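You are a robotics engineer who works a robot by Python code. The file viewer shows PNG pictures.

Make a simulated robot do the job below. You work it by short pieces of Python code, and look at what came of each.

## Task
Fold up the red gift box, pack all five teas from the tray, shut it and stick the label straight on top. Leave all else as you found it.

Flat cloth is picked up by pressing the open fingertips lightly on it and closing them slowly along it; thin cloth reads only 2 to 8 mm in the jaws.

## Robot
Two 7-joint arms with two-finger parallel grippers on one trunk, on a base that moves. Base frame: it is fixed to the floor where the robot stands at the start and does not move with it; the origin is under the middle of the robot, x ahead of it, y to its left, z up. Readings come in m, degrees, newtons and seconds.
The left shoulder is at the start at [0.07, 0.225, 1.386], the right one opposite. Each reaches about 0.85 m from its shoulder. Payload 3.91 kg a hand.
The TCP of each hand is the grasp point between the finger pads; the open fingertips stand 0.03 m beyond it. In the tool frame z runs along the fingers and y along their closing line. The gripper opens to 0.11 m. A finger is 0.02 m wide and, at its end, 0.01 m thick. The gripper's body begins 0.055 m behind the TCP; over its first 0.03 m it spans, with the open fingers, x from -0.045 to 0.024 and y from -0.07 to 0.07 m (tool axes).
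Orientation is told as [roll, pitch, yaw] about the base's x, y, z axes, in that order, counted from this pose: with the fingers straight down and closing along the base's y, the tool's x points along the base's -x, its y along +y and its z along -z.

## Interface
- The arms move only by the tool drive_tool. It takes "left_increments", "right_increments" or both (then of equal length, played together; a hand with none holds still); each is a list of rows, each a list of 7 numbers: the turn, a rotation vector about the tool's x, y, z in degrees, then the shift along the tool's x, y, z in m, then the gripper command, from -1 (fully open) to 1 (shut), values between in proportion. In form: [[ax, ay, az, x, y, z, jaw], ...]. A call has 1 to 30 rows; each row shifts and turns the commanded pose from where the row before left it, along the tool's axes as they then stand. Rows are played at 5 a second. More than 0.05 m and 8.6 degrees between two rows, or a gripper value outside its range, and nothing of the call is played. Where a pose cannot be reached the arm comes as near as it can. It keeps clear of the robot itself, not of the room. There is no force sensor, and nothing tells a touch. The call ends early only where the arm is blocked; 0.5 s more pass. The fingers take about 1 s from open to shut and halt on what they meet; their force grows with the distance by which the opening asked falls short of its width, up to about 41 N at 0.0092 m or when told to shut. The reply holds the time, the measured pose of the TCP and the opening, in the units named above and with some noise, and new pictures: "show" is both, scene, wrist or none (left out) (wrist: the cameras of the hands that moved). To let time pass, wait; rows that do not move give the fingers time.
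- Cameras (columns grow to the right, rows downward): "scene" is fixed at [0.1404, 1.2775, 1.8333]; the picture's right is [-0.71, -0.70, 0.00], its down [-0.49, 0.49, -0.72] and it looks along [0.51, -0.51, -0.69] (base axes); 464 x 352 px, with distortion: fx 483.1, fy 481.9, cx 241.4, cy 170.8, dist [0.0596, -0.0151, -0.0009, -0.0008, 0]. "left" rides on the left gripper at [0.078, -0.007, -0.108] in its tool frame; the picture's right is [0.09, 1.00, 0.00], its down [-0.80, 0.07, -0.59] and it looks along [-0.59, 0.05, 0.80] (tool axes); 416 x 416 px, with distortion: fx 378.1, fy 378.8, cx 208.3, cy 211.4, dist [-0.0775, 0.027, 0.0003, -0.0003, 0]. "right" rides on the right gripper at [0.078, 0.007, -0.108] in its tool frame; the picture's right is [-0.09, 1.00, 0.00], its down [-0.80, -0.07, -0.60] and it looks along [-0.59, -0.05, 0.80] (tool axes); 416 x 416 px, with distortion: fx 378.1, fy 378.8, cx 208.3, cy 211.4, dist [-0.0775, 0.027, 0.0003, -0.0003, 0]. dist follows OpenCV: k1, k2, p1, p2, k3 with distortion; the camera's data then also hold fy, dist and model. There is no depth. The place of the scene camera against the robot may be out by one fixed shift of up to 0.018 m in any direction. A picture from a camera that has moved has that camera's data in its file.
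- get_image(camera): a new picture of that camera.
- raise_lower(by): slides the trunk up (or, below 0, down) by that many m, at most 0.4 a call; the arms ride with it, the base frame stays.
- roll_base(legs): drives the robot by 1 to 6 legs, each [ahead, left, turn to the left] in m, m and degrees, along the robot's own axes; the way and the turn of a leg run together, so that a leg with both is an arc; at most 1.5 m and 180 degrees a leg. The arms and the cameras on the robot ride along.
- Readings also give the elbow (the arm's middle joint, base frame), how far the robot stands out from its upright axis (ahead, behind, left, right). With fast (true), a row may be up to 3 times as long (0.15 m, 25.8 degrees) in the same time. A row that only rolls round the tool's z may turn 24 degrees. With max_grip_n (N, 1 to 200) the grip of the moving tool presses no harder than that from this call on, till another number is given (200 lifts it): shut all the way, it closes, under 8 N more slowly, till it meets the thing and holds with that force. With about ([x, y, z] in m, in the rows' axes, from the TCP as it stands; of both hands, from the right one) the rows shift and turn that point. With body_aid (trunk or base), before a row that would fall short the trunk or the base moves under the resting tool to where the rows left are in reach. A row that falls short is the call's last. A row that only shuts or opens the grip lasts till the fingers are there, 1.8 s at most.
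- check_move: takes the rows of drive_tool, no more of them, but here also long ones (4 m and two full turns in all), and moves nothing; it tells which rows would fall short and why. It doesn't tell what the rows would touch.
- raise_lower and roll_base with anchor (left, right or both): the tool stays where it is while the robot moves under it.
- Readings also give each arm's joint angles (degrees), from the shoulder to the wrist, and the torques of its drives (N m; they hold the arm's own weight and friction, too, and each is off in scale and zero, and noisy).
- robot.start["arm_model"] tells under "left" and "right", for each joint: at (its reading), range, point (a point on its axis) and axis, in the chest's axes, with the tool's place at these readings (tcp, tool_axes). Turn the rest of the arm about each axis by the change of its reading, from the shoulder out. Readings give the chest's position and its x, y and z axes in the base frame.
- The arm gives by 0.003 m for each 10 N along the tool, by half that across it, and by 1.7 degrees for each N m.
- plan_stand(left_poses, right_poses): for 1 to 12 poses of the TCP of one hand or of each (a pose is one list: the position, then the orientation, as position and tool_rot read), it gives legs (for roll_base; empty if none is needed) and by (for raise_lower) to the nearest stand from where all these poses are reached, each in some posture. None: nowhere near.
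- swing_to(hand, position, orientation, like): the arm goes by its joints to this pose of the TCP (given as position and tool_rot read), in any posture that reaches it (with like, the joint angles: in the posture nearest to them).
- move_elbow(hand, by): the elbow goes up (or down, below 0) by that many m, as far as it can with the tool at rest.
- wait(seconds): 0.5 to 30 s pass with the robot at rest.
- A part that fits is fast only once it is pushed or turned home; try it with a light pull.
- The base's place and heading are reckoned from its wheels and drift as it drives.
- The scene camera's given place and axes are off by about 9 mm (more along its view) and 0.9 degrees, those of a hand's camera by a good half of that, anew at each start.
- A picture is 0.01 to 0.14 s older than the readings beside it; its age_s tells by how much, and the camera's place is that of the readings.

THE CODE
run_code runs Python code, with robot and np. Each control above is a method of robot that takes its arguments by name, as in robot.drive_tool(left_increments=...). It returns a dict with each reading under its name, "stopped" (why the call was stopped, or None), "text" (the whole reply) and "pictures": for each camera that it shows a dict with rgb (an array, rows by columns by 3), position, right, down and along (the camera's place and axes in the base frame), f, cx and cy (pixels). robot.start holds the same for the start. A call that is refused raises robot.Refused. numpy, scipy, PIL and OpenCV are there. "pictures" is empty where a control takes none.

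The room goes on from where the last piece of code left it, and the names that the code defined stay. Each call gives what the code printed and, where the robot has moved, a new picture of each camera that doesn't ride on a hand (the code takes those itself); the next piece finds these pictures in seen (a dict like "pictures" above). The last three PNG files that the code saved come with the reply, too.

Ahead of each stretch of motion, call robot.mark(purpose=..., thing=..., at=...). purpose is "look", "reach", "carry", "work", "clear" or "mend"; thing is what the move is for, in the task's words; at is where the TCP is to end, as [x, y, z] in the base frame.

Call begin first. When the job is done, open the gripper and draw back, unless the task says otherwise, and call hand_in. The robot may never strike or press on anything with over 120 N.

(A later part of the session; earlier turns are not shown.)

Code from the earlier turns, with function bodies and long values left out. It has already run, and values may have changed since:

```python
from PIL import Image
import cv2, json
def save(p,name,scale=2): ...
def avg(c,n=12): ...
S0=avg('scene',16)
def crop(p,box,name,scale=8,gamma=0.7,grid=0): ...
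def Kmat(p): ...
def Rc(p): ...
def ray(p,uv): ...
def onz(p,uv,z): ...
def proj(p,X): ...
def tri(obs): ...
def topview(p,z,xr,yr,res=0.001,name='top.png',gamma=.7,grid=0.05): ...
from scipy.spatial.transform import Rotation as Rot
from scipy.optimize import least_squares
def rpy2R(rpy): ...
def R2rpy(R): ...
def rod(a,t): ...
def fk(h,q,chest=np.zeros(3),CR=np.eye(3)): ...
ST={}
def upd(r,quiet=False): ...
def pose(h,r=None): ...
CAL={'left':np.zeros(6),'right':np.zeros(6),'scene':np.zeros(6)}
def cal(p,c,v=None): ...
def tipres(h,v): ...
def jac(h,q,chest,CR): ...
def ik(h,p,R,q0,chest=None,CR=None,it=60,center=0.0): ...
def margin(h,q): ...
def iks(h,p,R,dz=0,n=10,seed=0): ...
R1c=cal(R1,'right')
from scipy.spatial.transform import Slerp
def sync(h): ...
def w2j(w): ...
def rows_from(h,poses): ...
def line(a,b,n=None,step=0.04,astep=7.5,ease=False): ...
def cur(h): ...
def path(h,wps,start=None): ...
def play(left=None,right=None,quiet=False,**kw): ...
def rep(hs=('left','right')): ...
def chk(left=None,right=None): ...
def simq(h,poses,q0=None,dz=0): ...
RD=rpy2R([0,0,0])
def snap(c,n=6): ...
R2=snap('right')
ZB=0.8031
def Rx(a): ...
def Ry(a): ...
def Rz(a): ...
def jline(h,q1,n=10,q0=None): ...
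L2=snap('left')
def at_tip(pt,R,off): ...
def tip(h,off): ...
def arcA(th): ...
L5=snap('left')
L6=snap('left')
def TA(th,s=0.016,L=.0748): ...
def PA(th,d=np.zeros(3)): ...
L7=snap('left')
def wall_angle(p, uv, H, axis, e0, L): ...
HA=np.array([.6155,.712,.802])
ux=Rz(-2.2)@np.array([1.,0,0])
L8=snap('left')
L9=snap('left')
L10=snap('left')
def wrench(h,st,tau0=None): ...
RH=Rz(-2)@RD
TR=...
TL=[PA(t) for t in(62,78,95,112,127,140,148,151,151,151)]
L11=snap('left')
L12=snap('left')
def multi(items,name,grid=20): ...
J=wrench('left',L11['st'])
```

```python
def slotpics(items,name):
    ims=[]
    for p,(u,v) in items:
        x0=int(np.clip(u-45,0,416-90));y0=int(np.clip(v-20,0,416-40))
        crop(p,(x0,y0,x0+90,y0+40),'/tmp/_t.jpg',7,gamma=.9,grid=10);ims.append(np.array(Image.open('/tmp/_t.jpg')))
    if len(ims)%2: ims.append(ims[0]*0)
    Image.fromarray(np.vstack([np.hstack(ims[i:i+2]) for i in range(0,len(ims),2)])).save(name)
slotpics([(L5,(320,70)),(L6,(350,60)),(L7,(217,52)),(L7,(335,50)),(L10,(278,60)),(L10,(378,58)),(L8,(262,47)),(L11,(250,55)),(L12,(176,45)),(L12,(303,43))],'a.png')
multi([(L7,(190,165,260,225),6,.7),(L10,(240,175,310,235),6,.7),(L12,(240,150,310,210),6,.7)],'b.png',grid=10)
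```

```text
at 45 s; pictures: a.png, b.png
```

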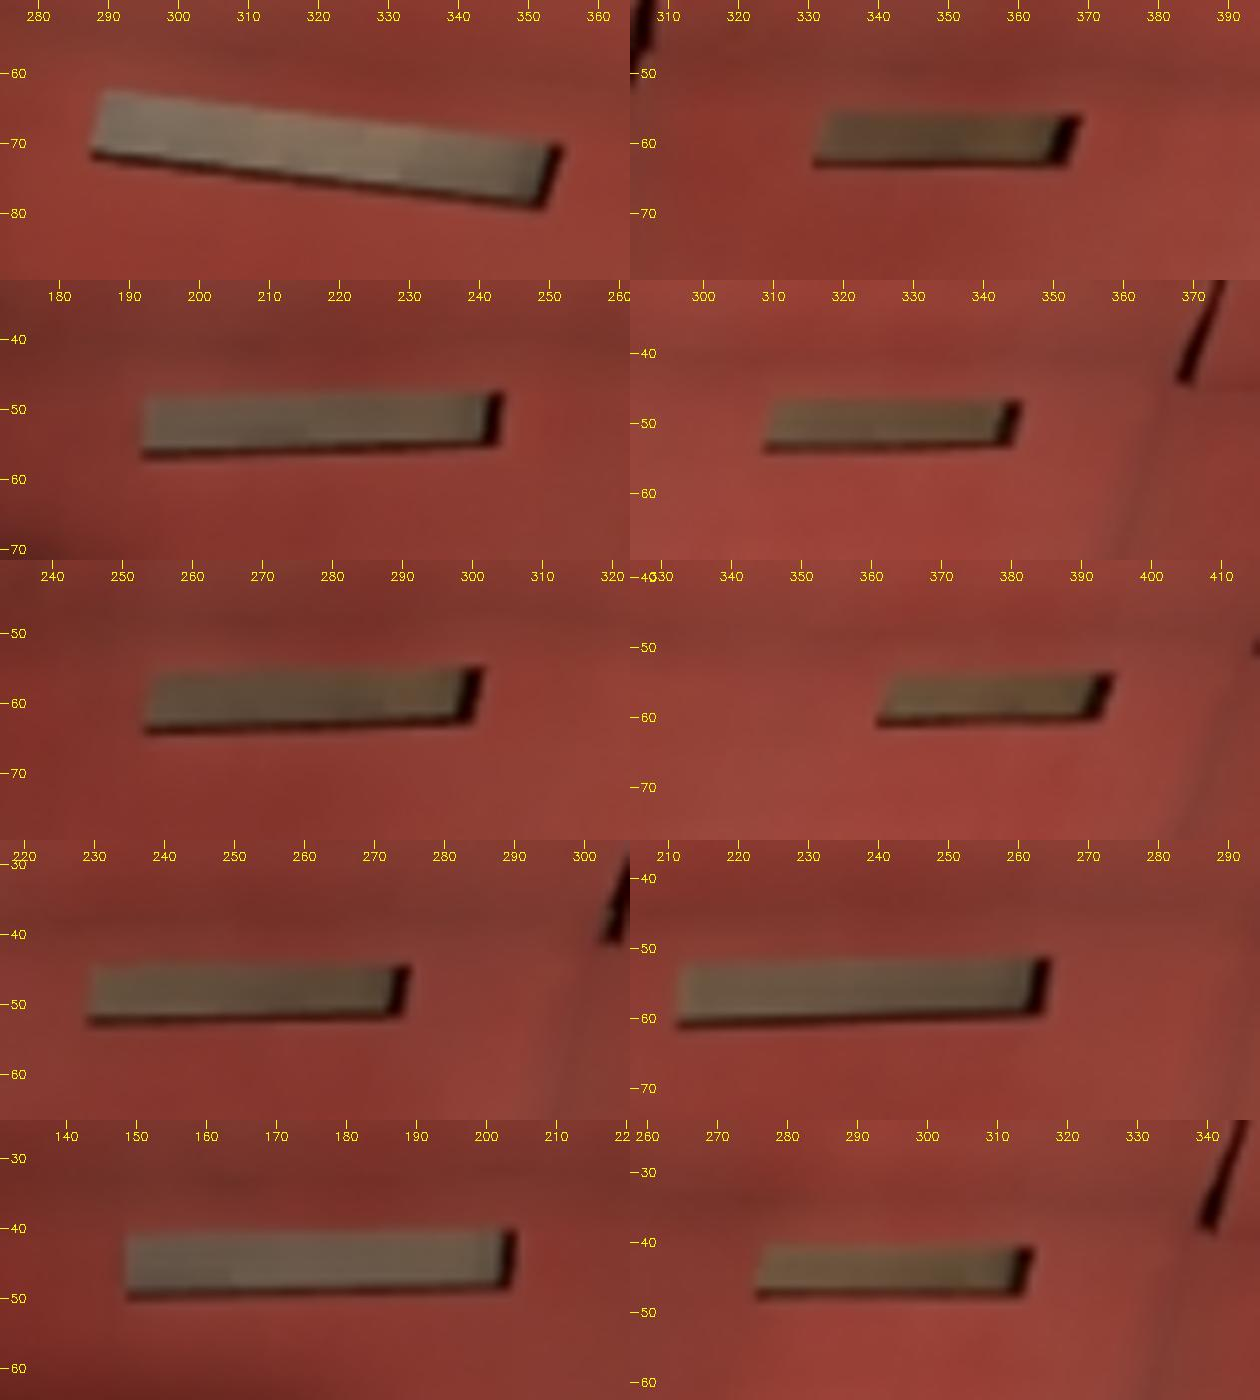

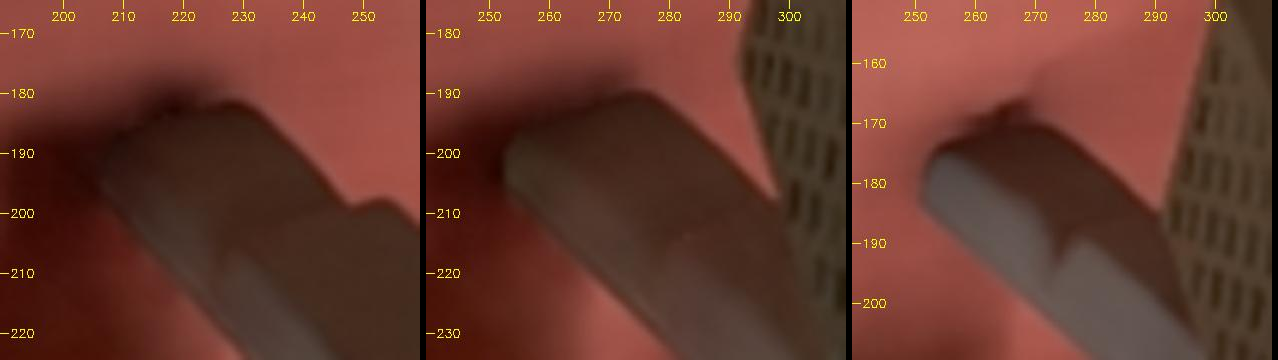

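```python
# model points (box frame, origin floor centre): slot inner corners
def mpt(k,D):
    sa,sb,yi,a,be=D
    return {'L1a':(-sb,yi),'L1b':(-sa,yi),'L2a':(sa,yi),'L2b':(sb,yi),'L1am':(-sb,yi+.0023),'L1bm':(-sa,yi+.0023),'L2am':(sa,yi+.0023),'L2bm':(sb,yi+.0023),'R2bm':(sb,-yi-.0023),'R1am':(-sb,-yi-.0023),'R1bm':(-sa,-yi-.0023),'cBL':(a,be),'cBR':(a,-be)}[k]
OBS=[(R1c,'right',0,{'L1am':(254.5,137),'L1bm':(254.2,167.3),'L2am':(253.5,209),'L2bm':(253.2,233),'R1am':(15.5,153),'R2bm':(51,243),'cBL':(256.5,248.5),'cBR':(55,258)}),
 (R2,'right',0,{'L1am':(374,75),'L1bm':(365.5,126.2),'R2bm':(52,246.3),'R1bm':(13,151.8),'cBL':(348,250.3),'cBR':(57,267.3)}),
 (L2,'left',1,{'L1a':(304.5,90),'L1b':(360,95.6)}),
 (L5,'left',2,{'L1a':(287.3,72),'L1b':(352.3,79.5)}),
 (L6,'left',3,{'L1a':(330.6,63.3),'L1b':(366.8,63.3)}),
 (L7,'left',4,{'L1a':(191.6,57.2),'L1b':(242.8,55.2),'L2a':(308.4,54.2),'L2b':(343.7,53.3),'cBL':(368.6,44.6)}),
 (L10,'left',4,{'L1a':(253,64.5),'L1b':(300.2,62.8),'L2a':(360.7,61.3),'L2b':(392.8,60.4)}),
 (L8,'left',4,{'L2a':(228.9,53),'L2b':(273.8,51.7),'cBL':(303.8,41.5)}),
 (L11,'left',5,{'L2a':(211,61.4),'L2b':(263.3,59.3)}),
 (L12,'left',5,{'L1a':(148.4,50),'L1b':(203.3,48.5),'L2a':(275.2,48),'L2b':(313.8,47.7),'cBL':(340,38.5)})]
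def res(x):
    V={'left':x[:6],'right':x[6:12]};D=x[12:17];G=x[17:35].reshape(6,3);N=x[35:].reshape(-1,6);r=[]
    for i,(p,h,g,o) in enumerate(OBS):
        q=cal(p,h,V[h]+N[i]);M=np.array([mpt(k,D) for k in o]);c,s=np.cos(G[g,2]),np.sin(G[g,2])
        X=np.c_[M@np.array([[c,s],[-s,c]])+G[g,:2],np.full(len(M),0.8028)]
        r+=list((proj(q,X)-np.array(list(o.values()))).ravel()/.4)
        r+=list(N[i,:3]/.0006)+list(N[i,3:]/np.radians(.1))
    for h in V: r+=list(tipres(h,V[h])/1.2)+list(V[h][:3]/.003)+list(V[h][3:]/np.radians(.35))
    r+=list((G[1:4,2]-np.radians(-2))/np.radians(1))
    return np.array(r)
x0=np.r_[CAL['left'],CAL['right'],.0267,.06,.118,.084,.1235,np.array([[.758,.61,0],[.718,.61,-.02],[.72,.61,-.03],[.695,.61,-.03],[.697,.61,-.04],[.697,.61,-.04]]).ravel(),np.zeros(6*len(OBS))]
s=least_squares(res,x0,x_scale=.001);x=s.x
print(2*s.cost,len(s.fun)-len(x))
for h,v in(('left',x[:6]),('right',x[6:12])): print(h,v[:3].round(4),np.degrees(v[3:]).round(2),tipres(h,v).round(1))
print(x[12:17].round(4));G=x[17:35].reshape(6,3);print(np.c_[G[:,:2].round(4),np.degrees(G[:,2]).round(1)])
CAL['left']=x[:6].copy();CAL['right']=x[6:12].copy()
for P_,uv in((L7,(206,194)),(L10,(252.5,204)),(L12,(251,182))):
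    t,R=pose('right',P_['st']);print(proj(cal(P_,'left'),t+R@[.01,.055,.03]).round(1),uv)
```

```text
66.66672215662005 74
left [ 0.0005  0.0036 -0.0009] [-0.02  0.03 -0.18] [-0.  -1.3  0.7  2.9  0.1 -2.  -0.9  0.7]
right [ 0.0042 -0.      0.0036] [ 0.18  0.72 -0.24] [-0.5 -1.2  0.9  1.8  0.1 -1.3 -0.1  1.2]
[0.0262 0.0597 0.1166 0.0833 0.1226]
[[ 0.7561  0.6132 -0.1   ]
 [ 0.7151  0.6144 -1.8   ]
 [ 0.7179  0.6137 -2.4   ]
 [ 0.6909  0.6135 -2.2   ]
 [ 0.6931  0.6146 -2.6   ]
 [ 0.6933  0.6154 -2.6   ]]
[206.4 194.1] (206, 194)
[250.4 208. ] (252.5, 204)
[247.6 182.4] (251, 182)
at 45 s; pictures: none, as the robot has not moved
```

```python
ZT=0.8005;ZM=0.8017
BA,BB,BE=.0828,.1247,.1226;HF,HB,HO,WBR,HI,LL,LWH,LT=.0755,.0775,.0772,.0062,.0745,.160,.113,.070
BOX=dict(c=np.array([.6933,.6154,ZM]),R=Rz(-2.6),front=78,back=0,lid=0,tuck=0,flapL=0,flapR=0,feL=0,feR=0,beL=0,beR=0,outL=0,outR=0,brL=0,brR=0,inL=0,inR=0)
def frames(B):
    # each panel: origin, u (away from hinge), v (along hinge), n (inner normal), polygon (u,v)
    c,R=B['c'],B['R'];X,Y,Z=R.T;F={}
    def fold(o,u,v,n,a):
        t=np.radians(a);return (o,u*np.cos(t)+n*np.sin(t),v,n*np.cos(t)-u*np.sin(t))
    rect=lambda L,w:[(0,-w),(L,-w),(L,w),(0,w)]
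    F['floor']=(c-X*BA,X,Y,Z,rect(2*BA,BB))
    F['front']=fold(c-X*BA,-X,Y,Z,B['front'])+(rect(HF,BE),)
    F['back']=fold(c+X*BA,X,Y,Z,B['back'])+(rect(HB,BE),)
    o,u,v,n,_=F['back'];F['lid']=fold(o+u*HB,u,v,n,B['lid'])+(rect(LL,LWH),)
    o,u,v,n,_=F['lid'];F['tuck']=fold(o+u*LL,u,v,n,B['tuck'])+([(0,-.109),(.055,-.109),(LT,-.094),(LT,.094),(.055,.109),(0,.109)],)
    ear=[(0,.002),(.0752,.002),(.0752,.058),(.052,.0695),(0,.073)]
    for S,s in(('L',1),('R',-1)):
        for k,w in(('fe','front'),('be','back')):
            o,u,v,n,_=F[w];F[k+S]=fold(o+s*v*BE,s*v,u,n,B[k+S])+(ear,)
        o,u,v,n,_=F['lid'];F['flap'+S]=fold(o+s*v*LWH,s*v,u,n,B['flap'+S])+([(0,.002),(.022,.01),(.048,.035),(.069,.063),(.069,.128),(0,.152)],)
        F['out'+S]=fold(c+s*Y*BB,s*Y,X,Z,B['out'+S])+(rect(HO,BA),)
        o,u,v,n,_=F['out'+S];F['br'+S]=fold(o+u*HO,u,v,n,B['br'+S])+(rect(WBR,.0795),)
        o,u,v,n,_=F['br'+S];F['in'+S]=fold(o+u*WBR,u,v,n,B['in'+S])+([(0,-.0795),(HI,-.0765),(HI,.0765),(0,.0795)],)
    return F
def polys(B): return {k:np.array([o+a*u+b*v for a,b in P]) for k,(o,u,v,n,P) in frames(B).items()}
from matplotlib.path import Path as MPath
_S={}
def samples(B,d=.004):
    out={}
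    for k,(o,u,v,n,P) in frames(B).items():
        if k not in _S:
            P_=np.array(P);g=np.array(np.meshgrid(np.arange(P_[:,0].min(),P_[:,0].max(),d),np.arange(P_[:,1].min(),P_[:,1].max(),d))).reshape(2,-1).T
            g=g[MPath(P_).contains_points(g)]
            e=[np.linspace(P_[i],P_[(i+1)%len(P_)],int(np.linalg.norm(P_[i]-P_[(i+1)%len(P_)])/.002)+2) for i in range(len(P_))]
            _S[k]=np.vstack([g]+e)
        out[k]=o+_S[k][:,:1]*u+_S[k][:,1:]*v
    return out
def hand_boxes(h,w):
    cy=-.007 if h=='left' else .007;Bx={}
    for s,nm in((1,'f+'),(-1,'f-')):
        Bx[nm]=([0,s*(w/2+.005),.0175],[.01,.005,.0125]);Bx[nm+'2']=([0,s*(w/2+.0072),-.025],[.0105,.0072,.03])
    Bx['palm']=([0,0,-.085],[.024,.07,.03]);Bx['block']=([-.034,0,-.08],[.011,.03,.025])
    Bx['flange']=([0,0,-.135],[.036,.036,.022]);Bx['wrist']=([0,0,-.19],[.042,.042,.037])
    Bx['cam']=([.086,cy,-.118],[.017,.015,.017]);Bx['strut']=([.055,cy,-.135],[.022,.008,.01])
    return Bx
def sdbox(P,c,hs):
    q=np.abs(P-c)-hs;return np.linalg.norm(np.maximum(q,0),axis=1)+np.minimum(q.max(1),0)
SG=np.array([[a,b,c] for a in(-1,0,1) for b in(-1,0,1) for c in(-1,0,1)])
def hand_pts(h,p,R,w): return {k:(np.array(c)+SG*np.array(hs))@R.T+p for k,(c,hs) in hand_boxes(h,w).items()}
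def clear(h,p,R,w,B=None,other=None,thr=.008,arm=None):
    out=[];Bx=hand_boxes(h,w);T=dict(samples(B)) if B else {}
    if other:
        T['HAND']=np.vstack(list(hand_pts(*other).values()))
    for k,P_ in T.items():
        Q=(P_-p)@R
        for nm,(c,hs) in Bx.items():
            d=sdbox(Q,np.array(c),np.array(hs)).min()-(0 if k=='HAND' else .0012)
            if d<(0.02 if k=='HAND' else thr): out.append((round(d*1e3),nm,k))
        if arm is not None:
            for i,j,rad in((3,4,.045),(4,5,.045)):
                a,b=arm[i],arm[j];t=np.clip((P_-a)@(b-a)/((b-a)@(b-a)),0,1);d=np.linalg.norm(P_-a-t[:,None]*(b-a),axis=1).min()-rad
                if d<.015: out.append((round(d*1e3),'link%d'%i,k))
    for nm,P_ in hand_pts(h,p,R,w).items():
        d=sdbox(P_,np.array([.86,.63,ZT-.015]),np.array([.31,.62,.015])).min()
        if d<thr: out.append((round(d*1e3),nm,'table'))
        d=sdbox(P_,np.array([.89,1.05,ZT]),np.array([.23,.11,.04])).min()
        if d<thr: out.append((round(d*1e3),nm,'tray'))
        d=sdbox((P_-np.array([.712,.145,ZT]))@Rz(35),np.zeros(3),np.array([.07,.055,.10])).min()
        if d<.02: out.append((round(d*1e3),nm,'labelblock'))
    return sorted(out)
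def overlay(p,B,name,box=None,s=3,gamma=.7,keys=None,pts=None):
    H,W=p['rgb'].shape[:2];box=box or(0,0,W,H if W>420 else 300)
    crop(p,box,'/tmp/_o.bmp',s,gamma=gamma,grid=20);im=np.array(Image.open('/tmp/_o.bmp'))
    for k,P_ in (polys(B).items() if B else []):
        if keys and k not in keys: continue
        for i in range(len(P_)):
            L=np.linspace(P_[i],P_[(i+1)%len(P_)],25);Xc=(L-p['position'])@Rc(p)
            ok=(Xc[:,2]>.03)&(np.abs(Xc[:,:2]).max(1)<Xc[:,2]*.9)
            if ok.sum()<2: continue
            uv=(proj(p,L[ok])-box[:2]+.5)*s
            cv2.polylines(im,[np.round(uv*8).astype(np.int32)],False,(0,255,255),1,cv2.LINE_AA,3)
    if pts is not None:
        for u in (proj(p,np.array(pts).reshape(-1,3))-box[:2]+.5)*s: cv2.circle(im,tuple(np.round(u).astype(int).tolist()),3,(0,255,0),1)
    if name: Image.fromarray(im).save(name)
    return im
L12=cal(L12,'left');overlay(L12,BOX,'l.png')
S5=snap('scene');overlay(S5,BOX,'s.png',(120,120,360,320),5);
```

```text
Traceback (most recent call last):
  File "code33", line 26, in <module>
    from matplotlib.path import Path as MPath
ModuleNotFoundError: No module named 'matplotlib'
at 45 s; pictures: none, as the robot has not moved
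```

```python
_S={}
def samples(B,d=.004):
    out={}
    for k,(o,u,v,n,P) in frames(B).items():
        if k not in _S:
            P_=np.array(P);g=np.array(np.meshgrid(np.arange(P_[:,0].min(),P_[:,0].max(),d),np.arange(P_[:,1].min(),P_[:,1].max(),d))).reshape(2,-1).T
            C=(P_*1000).astype(np.float32)
            g=g[np.array([cv2.pointPolygonTest(C,(float(a*1000),float(b*1000)),False)>=0 for a,b in g])]
            e=[np.linspace(P_[i],P_[(i+1)%len(P_)],int(np.linalg.norm(P_[i]-P_[(i+1)%len(P_)])/.002)+2) for i in range(len(P_))]
            _S[k]=np.vstack([g]+e)
        out[k]=o+_S[k][:,:1]*u+_S[k][:,1:]*v
    return out
def hand_boxes(h,w):
    cy=-.007 if h=='left' else .007;Bx={}
    for s,nm in((1,'f+'),(-1,'f-')):
        Bx[nm]=([0,s*(w/2+.005),.0175],[.01,.005,.0125]);Bx[nm+'2']=([0,s*(w/2+.0072),-.025],[.0105,.0072,.03])
    Bx['palm']=([0,0,-.085],[.024,.07,.03]);Bx['block']=([-.034,0,-.08],[.011,.03,.025])
    Bx['flange']=([0,0,-.135],[.036,.036,.022]);Bx['wrist']=([0,0,-.19],[.042,.042,.037])
    Bx['cam']=([.086,cy,-.118],[.017,.015,.017]);Bx['strut']=([.055,cy,-.135],[.022,.008,.01])
    return Bx
def sdbox(P,c,hs):
    q=np.abs(P-c)-hs;return np.linalg.norm(np.maximum(q,0),axis=1)+np.minimum(q.max(1),0)
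SG=np.array([[a,b,c] for a in(-1,0,1) for b in(-1,0,1) for c in(-1,0,1)])
def hand_pts(h,p,R,w): return {k:(np.array(c)+SG*np.array(hs))@R.T+p for k,(c,hs) in hand_boxes(h,w).items()}
def clear(h,p,R,w,B=None,other=None,thr=.008,arm=None):
    out=[];Bx=hand_boxes(h,w);T=dict(samples(B)) if B else {}
    if other: T['HAND']=np.vstack(list(hand_pts(*other).values()))
    for k,P_ in T.items():
        Q=(P_-p)@R
        for nm,(c,hs) in Bx.items():
            d=sdbox(Q,np.array(c),np.array(hs)).min()-(0 if k=='HAND' else .0012)
            if d<(0.02 if k=='HAND' else thr): out.append((round(d*1e3),nm,k))
        if arm is not None:
            for i,j,rad in((3,4,.045),(4,5,.045)):
                a,b=arm[i],arm[j];t=np.clip((P_-a)@(b-a)/((b-a)@(b-a)),0,1);d=np.linalg.norm(P_-a-t[:,None]*(b-a),axis=1).min()-rad
                if d<.015: out.append((round(d*1e3),'link%d'%i,k))
    for nm,P_ in hand_pts(h,p,R,w).items():
        d=sdbox(P_,np.array([.86,.63,ZT-.015]),np.array([.31,.62,.015])).min()
        if d<thr: out.append((round(d*1e3),nm,'table'))
        d=sdbox(P_,np.array([.89,1.05,ZT]),np.array([.23,.11,.04])).min()
        if d<thr: out.append((round(d*1e3),nm,'tray'))
        d=sdbox((P_-np.array([.712,.145,ZT]))@Rz(35),np.zeros(3),np.array([.07,.055,.10])).min()
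        if d<.02: out.append((round(d*1e3),nm,'labelblock'))
    return sorted(out)
def overlay(p,B,name,box=None,s=3,gamma=.7,keys=None,pts=None):
    H,W=p['rgb'].shape[:2];box=box or(0,0,W,H if W>420 else 300)
    crop(p,box,'/tmp/_o.bmp',s,gamma=gamma,grid=20);im=np.array(Image.open('/tmp/_o.bmp'))
    for k,P_ in (polys(B).items() if B else []):
        if keys and k not in keys: continue
        for i in range(len(P_)):
            L=np.linspace(P_[i],P_[(i+1)%len(P_)],25);Xc=(L-p['position'])@Rc(p)
            ok=(Xc[:,2]>.03)&(np.abs(Xc[:,:2]).max(1)<Xc[:,2]*.9)
            if ok.sum()<2: continue
            uv=(proj(p,L[ok])-box[:2]+.5)*s
            cv2.polylines(im,[np.round(uv*8).astype(np.int32)],False,(0,255,255),1,cv2.LINE_AA,3)
    if pts is not None:
        for u in (proj(p,np.array(pts).reshape(-1,3))-box[:2]+.5)*s: cv2.circle(im,tuple(np.round(u).astype(int).tolist()),3,(0,255,0),1)
    if name: Image.fromarray(im).save(name)
    return im
# scene camera: fit to the blank as it lay at the start (hand-camera frame)
B0=dict(BOX,c=np.array([.7561,.6132,0.8028]),R=Rz(-.1),front=0);P0=polys(B0)
sc={('inL',1):(192.3,294.2),('inL',2):(153,258.5),('inR',1):(333,176.8),('inR',2):(295,154),('floor',0):(301.5,205.8),('floor',1):(258,177.2),('floor',2):(197,222.5),('floor',3):(240.7,257.3),('flapL',4):(135.7,196),('beL',1):(176.7,237.7),('beL',2):(163,226),('feL',2):(237,289),('feR',2):(333.5,202.5),('lid',2):(148.5,179),('lid',1):(202,144.5),('lid',0):(238.5,166.5),('lid',3):(182.5,206)}
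X=np.array([P0[k][i] for k,i in sc]);U=np.array(list(sc.values()))
s=least_squares(lambda v:np.r_[(proj(cal(S0,'scene',v),X)-U).ravel()/.7,v[:3]/.012,v[3:]/np.radians(.7)],np.zeros(6),x_scale=.001)
CAL['scene']=s.x;print(s.x[:3].round(4),np.degrees(s.x[3:]).round(2));print((proj(cal(S0,'scene'),X)-U).round(1).tolist())
L12=cal(L12,'left');overlay(L12,BOX,'l.png')
S5=snap('scene');overlay(S5,BOX,'s.png',(120,120,360,320),5);
```

```text
[ 0.0014 -0.003   0.0102] [0.09 0.18 0.51]
[[0.4, 0.1], [0.3, -0.4], [0.2, 0.1], [-0.9, -0.4], [0.1, -0.0], [1.0, 0.3], [0.5, 0.4], [-0.3, -0.1], [-0.3, 0.1], [-0.1, -0.1], [0.3, 0.4], [-0.6, -0.6], [0.1, 0.2], [-0.9, -0.2], [1.1, -0.6], [-0.5, 0.7], [-0.2, 0.2]]
at 45 s; pictures: l.png, s.png
```

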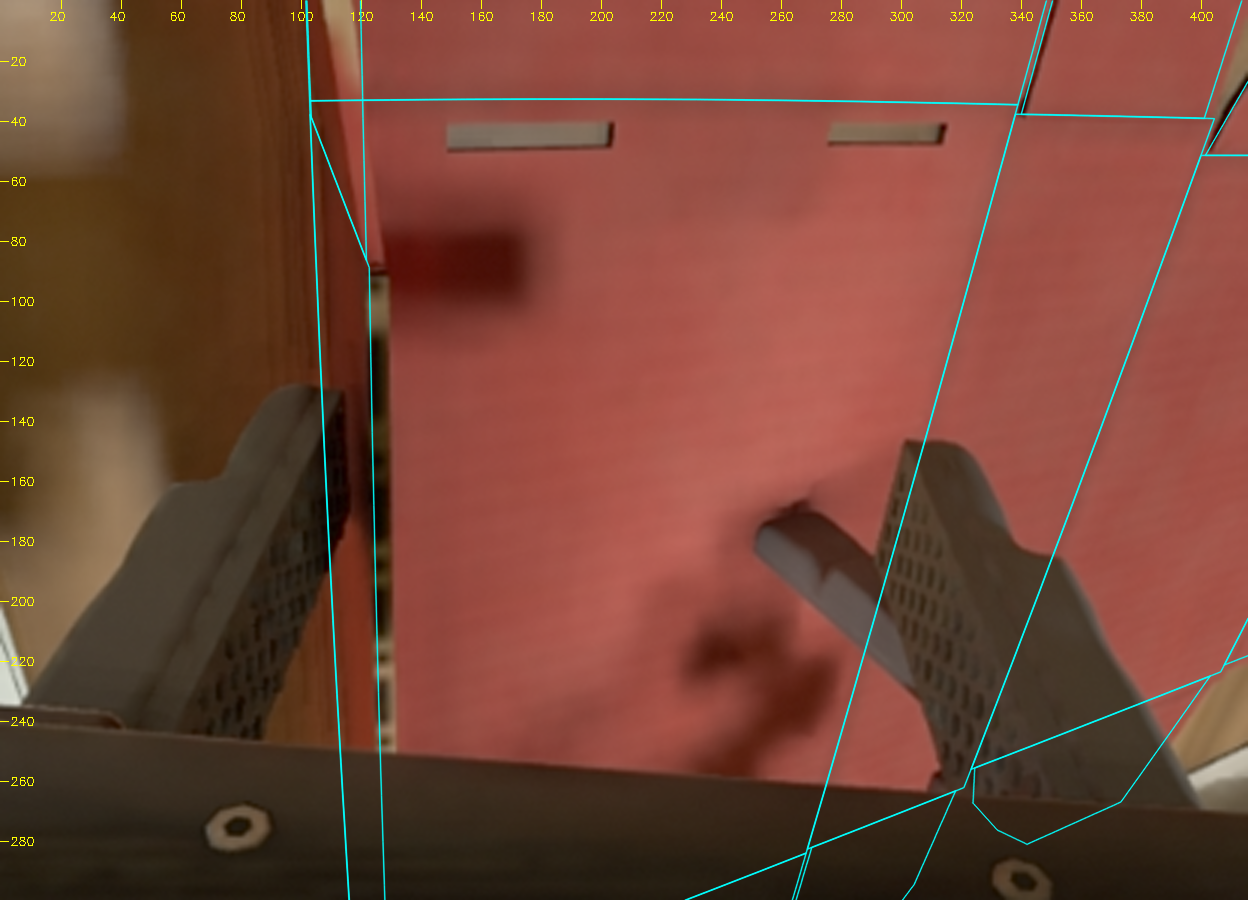

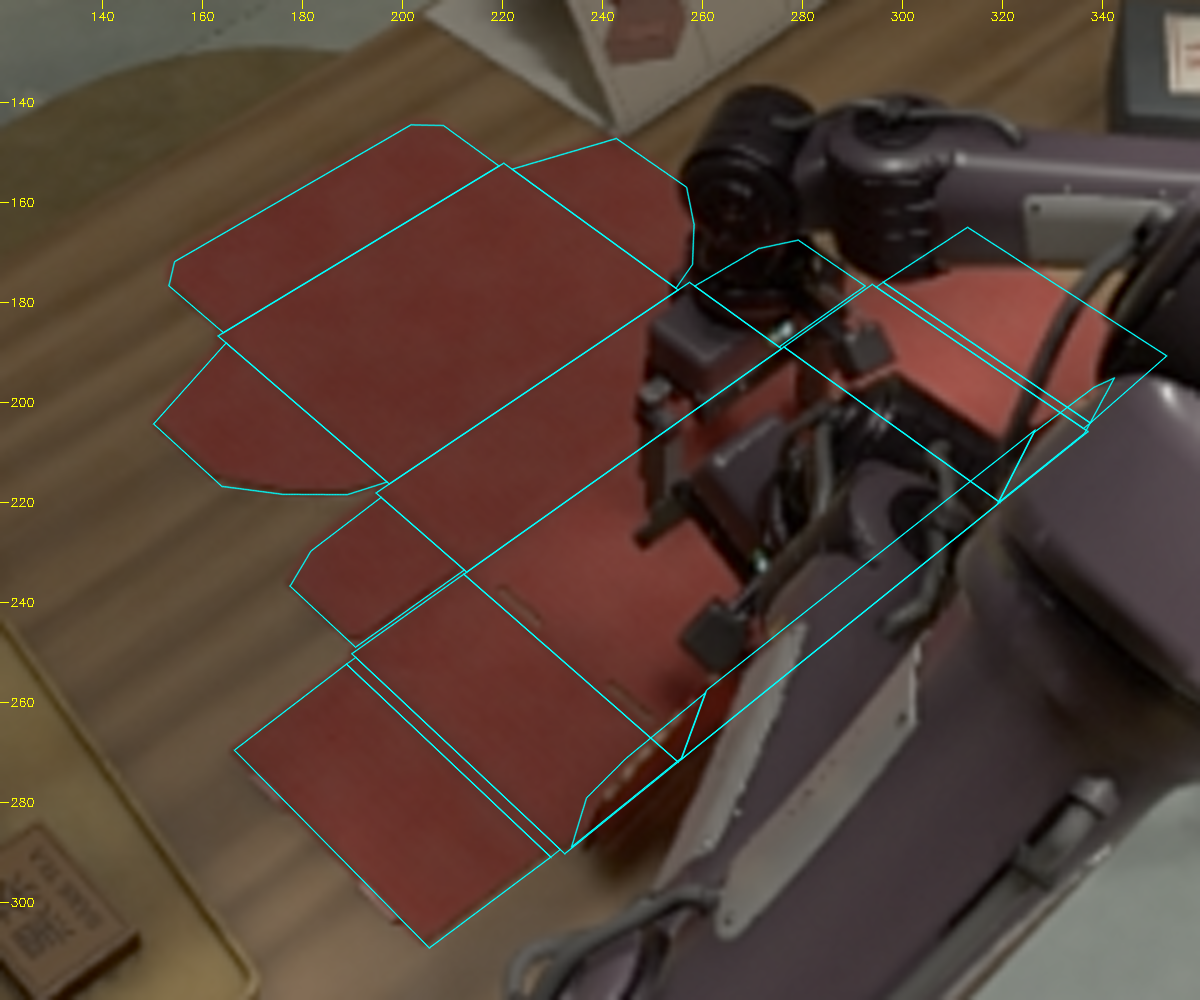

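```python
def RB(phi,psi,beta,camup=True,Rb=np.eye(3)):
    t=np.radians(phi);e2=np.array([np.cos(t),0,np.sin(t)]);n=np.array([-np.sin(t),0,np.cos(t)]);e1=np.array([0,1.,0])
    R=np.c_[e2,n,-e1] if camup else np.c_[-e2,-n,-e1]
    # wrist swings toward +e2 by beta (about n), then toward +n by psi (about e2)
    Rbeta=Rot.from_rotvec(np.cross(e1,e2)*np.radians(beta)).as_matrix();Rpsi=Rot.from_rotvec(np.cross(e1,n)*np.radians(psi)).as_matrix()
    return Rb@Rpsi@Rbeta@R
B1=dict(BOX,c=np.array([.678,.62,ZM]),R=np.eye(3),front=79)
def PB(B,th,phi,psi,beta,w,r=.078,d=-.02,camup=True,edge=-.01):
    o,u,v,n,_=frames(dict(B,back=th))['back'];C=o+u*r+v*(BE+d)-n*.0012
    R=RB(phi,psi,beta,camup,B['R']);s=1 if camup else -1
    return (C-R@np.array([s*edge,-s*w/2,.03]),R,w2j(w))
for cu in(True,False):
  for dz in(-.06,):
    for a in((12,10,20,-10,.11),(50,50,10,0,.11),(90,90,0,15,.08),(140,105,0,15 if cu else 30,.07)):
        p,R,j=PB(B1,*a,camup=cu);print(cu,dz,a,p.round(3))
        for q,m,el in iks('left',p,R,dz,n=14)[:4]: print('    ',q.round(),round(m),el.round(2))
```

```text
True -0.06 (12, 10, 20, -10, 0.11) [0.831 0.733 0.879]
     [ 54.  30. -99.  46.   4.  54. -47.] 44 [0.52 0.98 1.17]
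     [ 49.  26. -71.  38. -39.  50. -85.] 36 [0.52 0.96 1.15]
     [ 57.  -6.  89.  22.  59. -82.  75.] 17 [0.56 0.84 1.16]
     [ 47. -17.  87.  43. -27. -94. 152.] 6 [0.52 0.78 1.13]
True -0.06 (50, 50, 10, 0, 0.11) [0.773 0.743 0.907]
     [  44.   37.  -77.   54.  -24.   62. -111.] 52 [0.48 1.01 1.15]
     [ 48.  38. -91.  56.   2.  63. -90.] 52 [0.49 1.02 1.16]
     [  51.   37. -102.   55.   22.   62.  -75.] 45 [0.5  1.01 1.17]
True -0.06 (90, 90, 0, 15, 0.08) [0.722 0.749 0.897]
     [  58.   45. -107.   68.    1.   58. -132.] 40 [0.49 1.04 1.2 ]
     [ 36.  30. -43.  47. -78.  36. 167.] 5 [0.47 0.99 1.12]
True -0.06 (140, 105, 0, 15, 0.07) [0.664 0.749 0.861]
     [  53.   48. -114.   74.   16.   51. -144.] 28 [0.47 1.06 1.19]
     [ 19.  35. -35.  61. -70.  33. 154.] 14 [0.4  1.01 1.09]
False -0.06 (12, 10, 20, -10, 0.11) [0.831 0.733 0.879]
     [ 50.  29. -81.  43. -24.  52. 109.] 41 [0.51 0.97 1.15]
     [ 49.  26. -71.  38. -39.  50.  95.] 36 [0.52 0.96 1.15]
     [ 43.  -3.  77.  20. -60. -79.   6.] 18 [0.51 0.85 1.11]
     [ 47. -19.  87.  44. -19. -95. -34.] 4 [0.52 0.77 1.13]
False -0.06 (50, 50, 10, 0, 0.11) [0.773 0.743 0.907]
     [ 45.  37. -79.  55. -20.  62.  72.] 53 [0.48 1.01 1.15]
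     [ 49.  38. -94.  56.   6.  63.  93.] 52 [0.49 1.02 1.16]
     [ 43.  33. -66.  48. -46.  60.  51.] 38 [0.49 0.99 1.14]
False -0.06 (90, 90, 0, 15, 0.08) [0.722 0.749 0.897]
     [ 53.  45. -96.  67. -15.  58.  36.] 51 [0.48 1.04 1.19]
     [ 42.  40. -68.  60. -52.  52.   8.] 32 [0.47 1.02 1.15]
False -0.06 (140, 105, 0, 30, 0.07) [0.662 0.744 0.867]
     [ 40.  55. -83.  88. -22.  29.  14.] 56 [0.42 1.08 1.18]
     [ 23.  51. -56.  86. -40.  24.   2.] 44 [0.39 1.07 1.14]
     [ 14.  44. -39.  84. -53.  18.  -6.] 31 [0.37 1.04 1.11]
at 45 s; pictures: none, as the robot has not moved
```

```python
def j2w(j): return (1-j)*.055
def audit(B,left=None,right=None,dz=0,thr=.008,q0=None,Bs=None,every=1):
    T={h:t for h,t in(('left',left),('right',right)) if t};n=max(len(t) for t in T.values())
    Q={h:simq(h,T[h],dz=dz,q0=(q0 or {}).get(h)) for h in T}
    for i in range(0,n,every):
        Pz={h:(T[h][min(i,len(T[h])-1)] if h in T else cur(h)) for h in('left','right')}
        for h in T:
            if i>=len(T[h]): continue
            o='left' if h=='right' else 'right';p,R,j=Pz[h];q,e,pts=Q[h][i]
            c=clear(h,p,R,j2w(j),Bs[min(i,len(Bs)-1)] if Bs else B,(o,Pz[o][0],Pz[o][1],j2w(Pz[o][2])),thr,pts)
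            if c or e>1e-3 or margin(h,q)<8: print(i,h,'e%.3f'%e,q.round().astype(int).tolist() if (e>1e-3 or margin(h,q)<8) else '',c[:6])
    return {h:Q[h][-1][0] for h in T}
def spline(h,wps,ns,start=None):
    # smooth path through waypoints (p,R,jaw); ns = rows per leg
    from scipy.interpolate import PchipInterpolator,CubicSpline
    from scipy.spatial.transform import RotationSpline
    W=[start or cur(h)]+list(wps);t=np.r_[0,np.cumsum(ns)];tt=np.arange(1,t[-1]+1)
    P=PchipInterpolator(t,np.array([w[0] for w in W],float))(tt)
    Rr=Slerp(t,Rot.from_matrix(np.array([w[1] for w in W])))(tt).as_matrix()
    J=np.interp(tt,t,[w[2] for w in W])
    out=list(zip(P,Rr,J));a=W[0]
    for b in out:
        d=np.linalg.norm(b[0]-a[0]);g=np.degrees(Rot.from_matrix(a[1].T@b[1]).magnitude())
        if d>.0495 or g>8.55: print('row too long',round(d,3),round(g,1))
        a=b
    return out
# back wall arc check
B1=dict(BOX,c=np.array([.678,.62,ZM]),R=np.eye(3),front=79)
def schedB(th):
    f=lambda v:float(np.interp(th,[10,30,60,90,110,140],v))
    return dict(phi=f([8,28,58,86,97,105]),psi=f([20,15,6,0,0,0]),beta=f([0,2,8,13,13,13]),w=f([.11,.10,.08,.07,.07,.07]),r=f([.087,.086,.08,.075,.074,.074]),d=f([-.022,-.022,-.02,-.017,-.014,-.012]))
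RHp=Ry(-10)@rpy2R([0,0,90])
hold=(np.array([B1['c'][0]-BA+.04,.645,ZB])-RHp@[0,-.055,.03],RHp,-1)
ths=[10,20,30,45,60,75,90,100,110,118,125,132,140]
TL=[PB(B1,t,**schedB(t)) for t in ths]
Bs=[dict(B1,back=t,lid=-12*np.cos(np.radians(t))+(5 if t<50 else 0)) for t in ths]
print(audit(B1,left=TL,right=[hold]*len(ths),dz=-.05,Bs=Bs,q0={'left':[54,30,-99,46,4,54,-47],'right':[0,0,-25,100,0,-90,-70]}))
```

```text
0 left e0.014 [55, 12, -105, 13, 0, 76, -44] [(-6, 'f-', 'flapL'), (-6, 'f-', 'lid'), (-4, 'f-2', 'flapL'), (6, 'f-', 'table')]
0 right e0.000  [(0, 'f-', 'floor'), (3, 'block', 'front'), (3, 'f-', 'table'), (3, 'palm', 'front')]
1 left e0.000  [(-6, 'f-', 'flapL'), (-6, 'f-', 'lid'), (-6, 'f-2', 'flapL'), (8, 'f-', 'back')]
1 right e0.000  [(0, 'f-', 'floor'), (3, 'block', 'front'), (3, 'f-', 'table'), (3, 'palm', 'front')]
2 left e0.000  [(-7, 'f-2', 'flapL'), (-6, 'f-', 'flapL'), (-5, 'f-', 'lid'), (7, 'f-', 'back')]
2 right e0.000  [(0, 'f-', 'floor'), (3, 'block', 'front'), (3, 'f-', 'table'), (3, 'palm', 'front')]
3 left e0.000  [(-8, 'f-2', 'flapL'), (-4, 'f-', 'flapL'), (-3, 'f-', 'lid'), (4, 'f-', 'back'), (7, 'f-2', 'back')]
3 right e0.000  [(0, 'f-', 'floor'), (3, 'block', 'front'), (3, 'f-', 'table'), (3, 'palm', 'front')]
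4 left e0.000  [(-7, 'f-2', 'flapL'), (-4, 'f-', 'flapL'), (-3, 'f-', 'lid'), (2, 'f-', 'back'), (6, 'f-2', 'back')]
4 right e0.000  [(0, 'f-', 'floor'), (3, 'block', 'front'), (3, 'f-', 'table'), (3, 'palm', 'front')]
5 left e0.000  [(-3, 'f-2', 'flapL'), (-1, 'f-', 'flapL'), (-1, 'f-', 'lid'), (0, 'f-', 'back'), (6, 'f-2', 'back'), (7, 'f-', 'beL')]
5 right e0.000  [(0, 'f-', 'floor'), (3, 'block', 'front'), (3, 'f-', 'table'), (3, 'palm', 'front')]
6 left e0.000  [(0, 'f-', 'back'), (0, 'f-', 'flapL'), (0, 'f-', 'lid'), (1, 'f-2', 'flapL'), (4, 'block', 'beL'), (5, 'f-', 'beL')]
6 right e0.000  [(0, 'f-', 'floor'), (3, 'block', 'front'), (3, 'f-', 'table'), (3, 'palm', 'front')]
7 left e0.000  [(0, 'f-', 'back'), (0, 'f-', 'lid'), (1, 'f-', 'flapL'), (2, 'f-2', 'flapL'), (4, 'f-', 'beL'), (5, 'block', 'beL')]
7 right e0.000  [(0, 'f-', 'floor'), (3, 'block', 'front'), (3, 'f-', 'table'), (3, 'palm', 'front')]
8 left e0.000  [(0, 'f-', 'back'), (1, 'f-', 'flapL'), (1, 'f-', 'lid'), (3, 'f-', 'beL'), (3, 'f-2', 'flapL'), (6, 'block', 'beL')]
8 right e0.000  [(0, 'f-', 'floor'), (3, 'block', 'front'), (3, 'f-', 'table'), (3, 'palm', 'front')]
9 left e0.000  [(1, 'f-', 'back'), (1, 'f-', 'lid'), (2, 'f-', 'flapL'), (3, 'f-', 'beL'), (5, 'f-2', 'flapL'), (6, 'f-2', 'beL')]
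9 right e0.000  [(0, 'f-', 'floor'), (3, 'block', 'front'), (3, 'f-', 'table'), (3, 'palm', 'front')]
10 left e0.000  [(1, 'f-', 'back'), (1, 'f-', 'lid'), (2, 'f-', 'flapL'), (3, 'f-', 'beL'), (4, 'palm', 'flapL'), (6, 'f-2', 'beL')]
10 right e0.000  [(-18, 'wrist', 'tuck'), (-13, 'link4', 'tuck'), (0, 'f-', 'floor'), (3, 'block', 'front'), (3, 'f-', 'table'), (3, 'palm', 'front')]
11 left e0.000  [(1, 'f-', 'back'), (2, 'f-', 'lid'), (2, 'palm', 'flapL'), (3, 'f-', 'beL'), (3, 'f-', 'flapL'), (6, 'f-2', 'beL')]
11 right e0.000  [(-42, 'link4', 'tuck'), (-34, 'wrist', 'tuck'), (-11, 'flange', 'tuck'), (-11, 'palm', 'lid'), (-3, 'flange', 'lid'), (-2, 'link3', 'tuck')]
12 left e0.000  [(1, 'f-', 'back'), (2, 'f-', 'lid'), (3, 'f-', 'beL'), (3, 'f-', 'flapL'), (3, 'palm', 'flapL'), (6, 'f-2', 'beL')]
12 right e0.000  [(-23, 'palm', 'lid'), (-20, 'flange', 'tuck'), (-14, 'cam', 'tuck'), (-9, 'block', 'lid'), (-5, 'palm', 'tuck'), (-4, 'link4', 'tuck')]
{'left': array([  52.3709332 ,   43.06911643, -120.34225929,   65.55447678,
         30.88492149,   55.22989067, -134.06477417]), 'right': array([  1.33860897,  10.44080257, -55.61022545,  96.24161141,
        11.19845621, -82.92849851, -44.0293581 ])}
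at 45 s; pictures: none, as the robot has not moved
```

```python
B1=dict(BOX,c=np.array([.670,.62,ZM]),R=np.eye(3),front=79)
DZ=np.array([0,0,.08])
def fwall(B,y,r,ang=None):
    o,u,v,n,_=frames(B if ang is None else dict(B,front=ang))['front'];return o+u*r+v*y
RF=BOX['R']@Ry(-11)@rpy2R([0,0,90])
pinchR=(fwall(BOX,.025,.036)-RF@[0,0,.03],RF,w2j(.04))
Rpre=RB(8,35,-12)
preL=(np.array([B1['c'][0]+BA+.09,B1['c'][1]+BE+.095,ZT+.035])-Rpre@[0,-.055,.03],Rpre,-1)
pL,RL,jL=cur('left')
mid=lambda Ra,Rb,s:Ra@Rot.from_rotvec(Rot.from_matrix(Ra.T@Rb).as_rotvec()*s).as_matrix()
print(np.degrees(Rot.from_matrix(RL.T@Rpre).magnitude()))
TL=spline('left',[(pL+[-.012,.02,.04],mid(RL,Rpre,.1),jL),(np.array([.69,.82,.985]),mid(RL,Rpre,.55),-.8),(preL[0]+DZ,Rpre,-1)],[2,7,7])
pR,RR,jR=cur('right')
TR=spline('right',[(pR+[0,-.003,.03],mid(RR,RF,.05),-1),(np.array([.69,.56,.945]),mid(RR,RF,.45),-.5),(pinchR[0]+DZ,RF,pinchR[2])],[3,6,7])
qe=audit(BOX,left=TL,right=TR);print(qe)
print(audit(BOX,left=[preL],right=[pinchR],dz=-.08,q0=qe))
chk(left=TL,right=TR)
```

```text
86.27268663461035
0 left e0.000  [(8, 'f-', 'front')]
0 right e0.000  [(2, 'f+', 'floor'), (2, 'f-', 'floor'), (4, 'f+', 'table'), (5, 'f-', 'table')]
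{'left': array([ 50.21188875,  44.60136892, -68.78573523,  59.10096402,
       -42.98822323,  34.64343519, -79.10795926]), 'right': array([  2.2491117 ,   6.03468051, -43.15761776, 103.82717937,
       -27.78056806, -94.48750327, -15.42043428])}
{'left': array([ 50.33872013,  44.66827624, -69.09957446,  59.17736563,
       -42.7233277 ,  34.75105793, -78.88395942]), 'right': array([  2.27628796,   6.16589446, -43.38935435, 103.89249484,
       -26.92470014, -94.45739875, -16.02865043])}
right hand would fall short: row 9, 10, 11, 13, 14, 15, 16 (row 9: the arm would meet the robot's body; short by 0.01 m and 6.0 degrees; the last pose is in reach with the trunk moved by -0.05 m; with body_aid the robot looks for a place from which the rows are in reach)
at 45 s; pictures: scene
```

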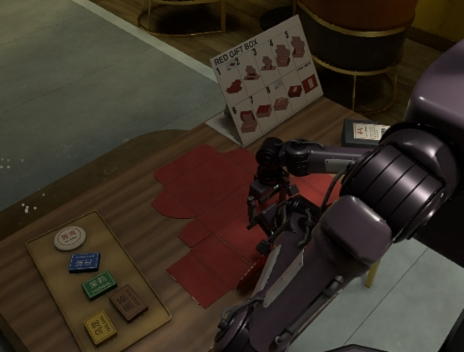

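```python
for dy in(-.12,-.06):
    T=spline('right',[(pR+[0,-.003,.03],mid(RR,RF,.05),-1),(np.array([.69,.56+dy/2,.945]),mid(RR,RF,.45),-.5),(pinchR[0]+DZ+[0,dy,0],RF,pinchR[2])],[3,6,7])
    print(dy);chk(right=T)
for z in(.92,):
    T=spline('right',[(pR+[0,-.003,.03],mid(RR,RF,.05),-1),(np.array([.69,.52,z]),mid(RR,RF,.45),-.5),(np.array([.60,.53,z]),RF,pinchR[2])],[3,6,7]);chk(right=T)
print([o[0].round().astype(int).tolist() for o in simq('right',TR)])
```

```text
-0.12
right hand would fall short: row 8, 10, 11, 12, 13, 14, 15, 16 (row 8: the arm would meet the robot's body; short by 0.02 m and 6.0 degrees; another posture of the arm reaches the last pose; with body_aid the robot looks for a place from which the rows are in reach)
-0.06
right hand would fall short: row 8, 11, 12, 13, 14, 15, 16 (row 8: the arm would meet the robot's body; short by 0.017 m and 6.0 degrees; another posture of the arm reaches the last pose; with body_aid the robot looks for a place from which the rows are in reach)
every row is in reach
[[14, -6, -22, 66, 0, -81, 24], [14, -5, -23, 68, -1, -83, 25], [13, -5, -23, 71, -3, -84, 24], [13, -4, -23, 74, -6, -87, 22], [11, -3, -23, 79, -9, -90, 19], [10, -2, -23, 84, -12, -93, 16], [9, -1, -23, 89, -15, -95, 12], [7, -1, -23, 93, -16, -97, 8], [6, 0, -23, 95, -18, -98, 4], [4, 1, -24, 97, -20, -97, -1], [3, 2, -26, 99, -22, -97, -4], [2, 3, -28, 101, -23, -96, -7], [1, 4, -31, 102, -24, -96, -10], [1, 5, -35, 103, -26, -95, -12], [2, 5, -39, 104, -27, -95, -14], [2, 6, -43, 104, -28, -94, -15]]
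at 45 s; pictures: scene
```

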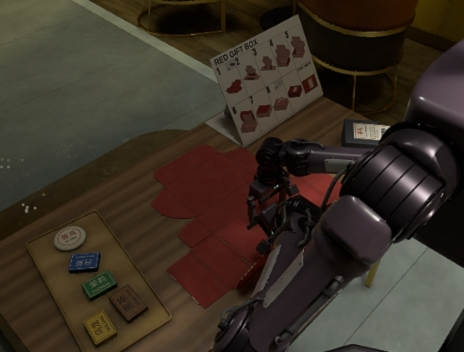

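```python
TR=spline('right',[(pR+[0,-.003,.02],mid(RR,RF,.08),-1),(np.array([.71,.57,.875]),mid(RR,RF,.62),-.1),(np.array([.665,.60,.935]),mid(RR,RF,.88),pinchR[2]),(pinchR[0]+DZ,RF,pinchR[2])],[2,7,4,3])
qe=audit(BOX,left=TL,right=TR);print(qe)
r=chk(left=TL,right=TR)
```

```text
0 left e0.000  [(8, 'f-', 'front')]
0 right e0.000  [(4, 'f+', 'floor'), (5, 'f-', 'floor'), (6, 'f+', 'table'), (7, 'f-', 'table')]
{'left': array([ 50.21188875,  44.60136892, -68.78573523,  59.10096402,
       -42.98822323,  34.64343519, -79.10795926]), 'right': array([  2.05838172,   4.47873349, -40.67090443, 102.97952909,
       -37.12371258, -94.89451924,  -8.75467464])}
every row is in reach
at 45 s; pictures: scene
```

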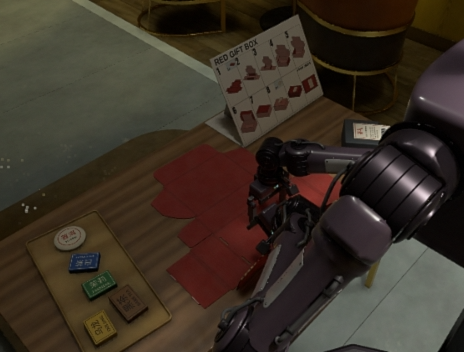

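```python
robot.mark(purpose='reach',thing='red gift box (front wall with the right hand, back wall corner with the left)',at=[float(x) for x in pinchR[0]])
play(left=TL,right=TR)
print(ST['trunk travel left (down, up)'],ST['chest position'])
def views(B,cams=('left','right','scene')):
    V={}
    for c in cams:
        V[c]=snap(c,5)
        if c=='scene': overlay(V[c],B,'s.png',(110,60,370,330),4)
        else: overlay(V[c],B,c[0]+'.png',s=3)
    return V
V=views(BOX)
```

```text
t49.9 left [0.8285 0.8307 0.9763] [57.0, 14.9, -169.9] w 0.1088 err mm [0.5 0.6 0.4] deg [ 0.  -0.2 -0. ] q [51, 47, -72, 63, -39, 34, -75]
t49.9 right [0.5994 0.6426 0.9449] [-11.0, -0.4, 87.3] w 0.0401 err mm [ 0.9 -2.1 -1.5] deg [ 0.4 -0.  -0.1] q [1, 6, -41, 105, -36, -94, -10]
[-0.881, 0.059] [0.2465, 0.6223, 1.3851]
at 50 s; pictures: scene, l.png, r.png, s.png
```

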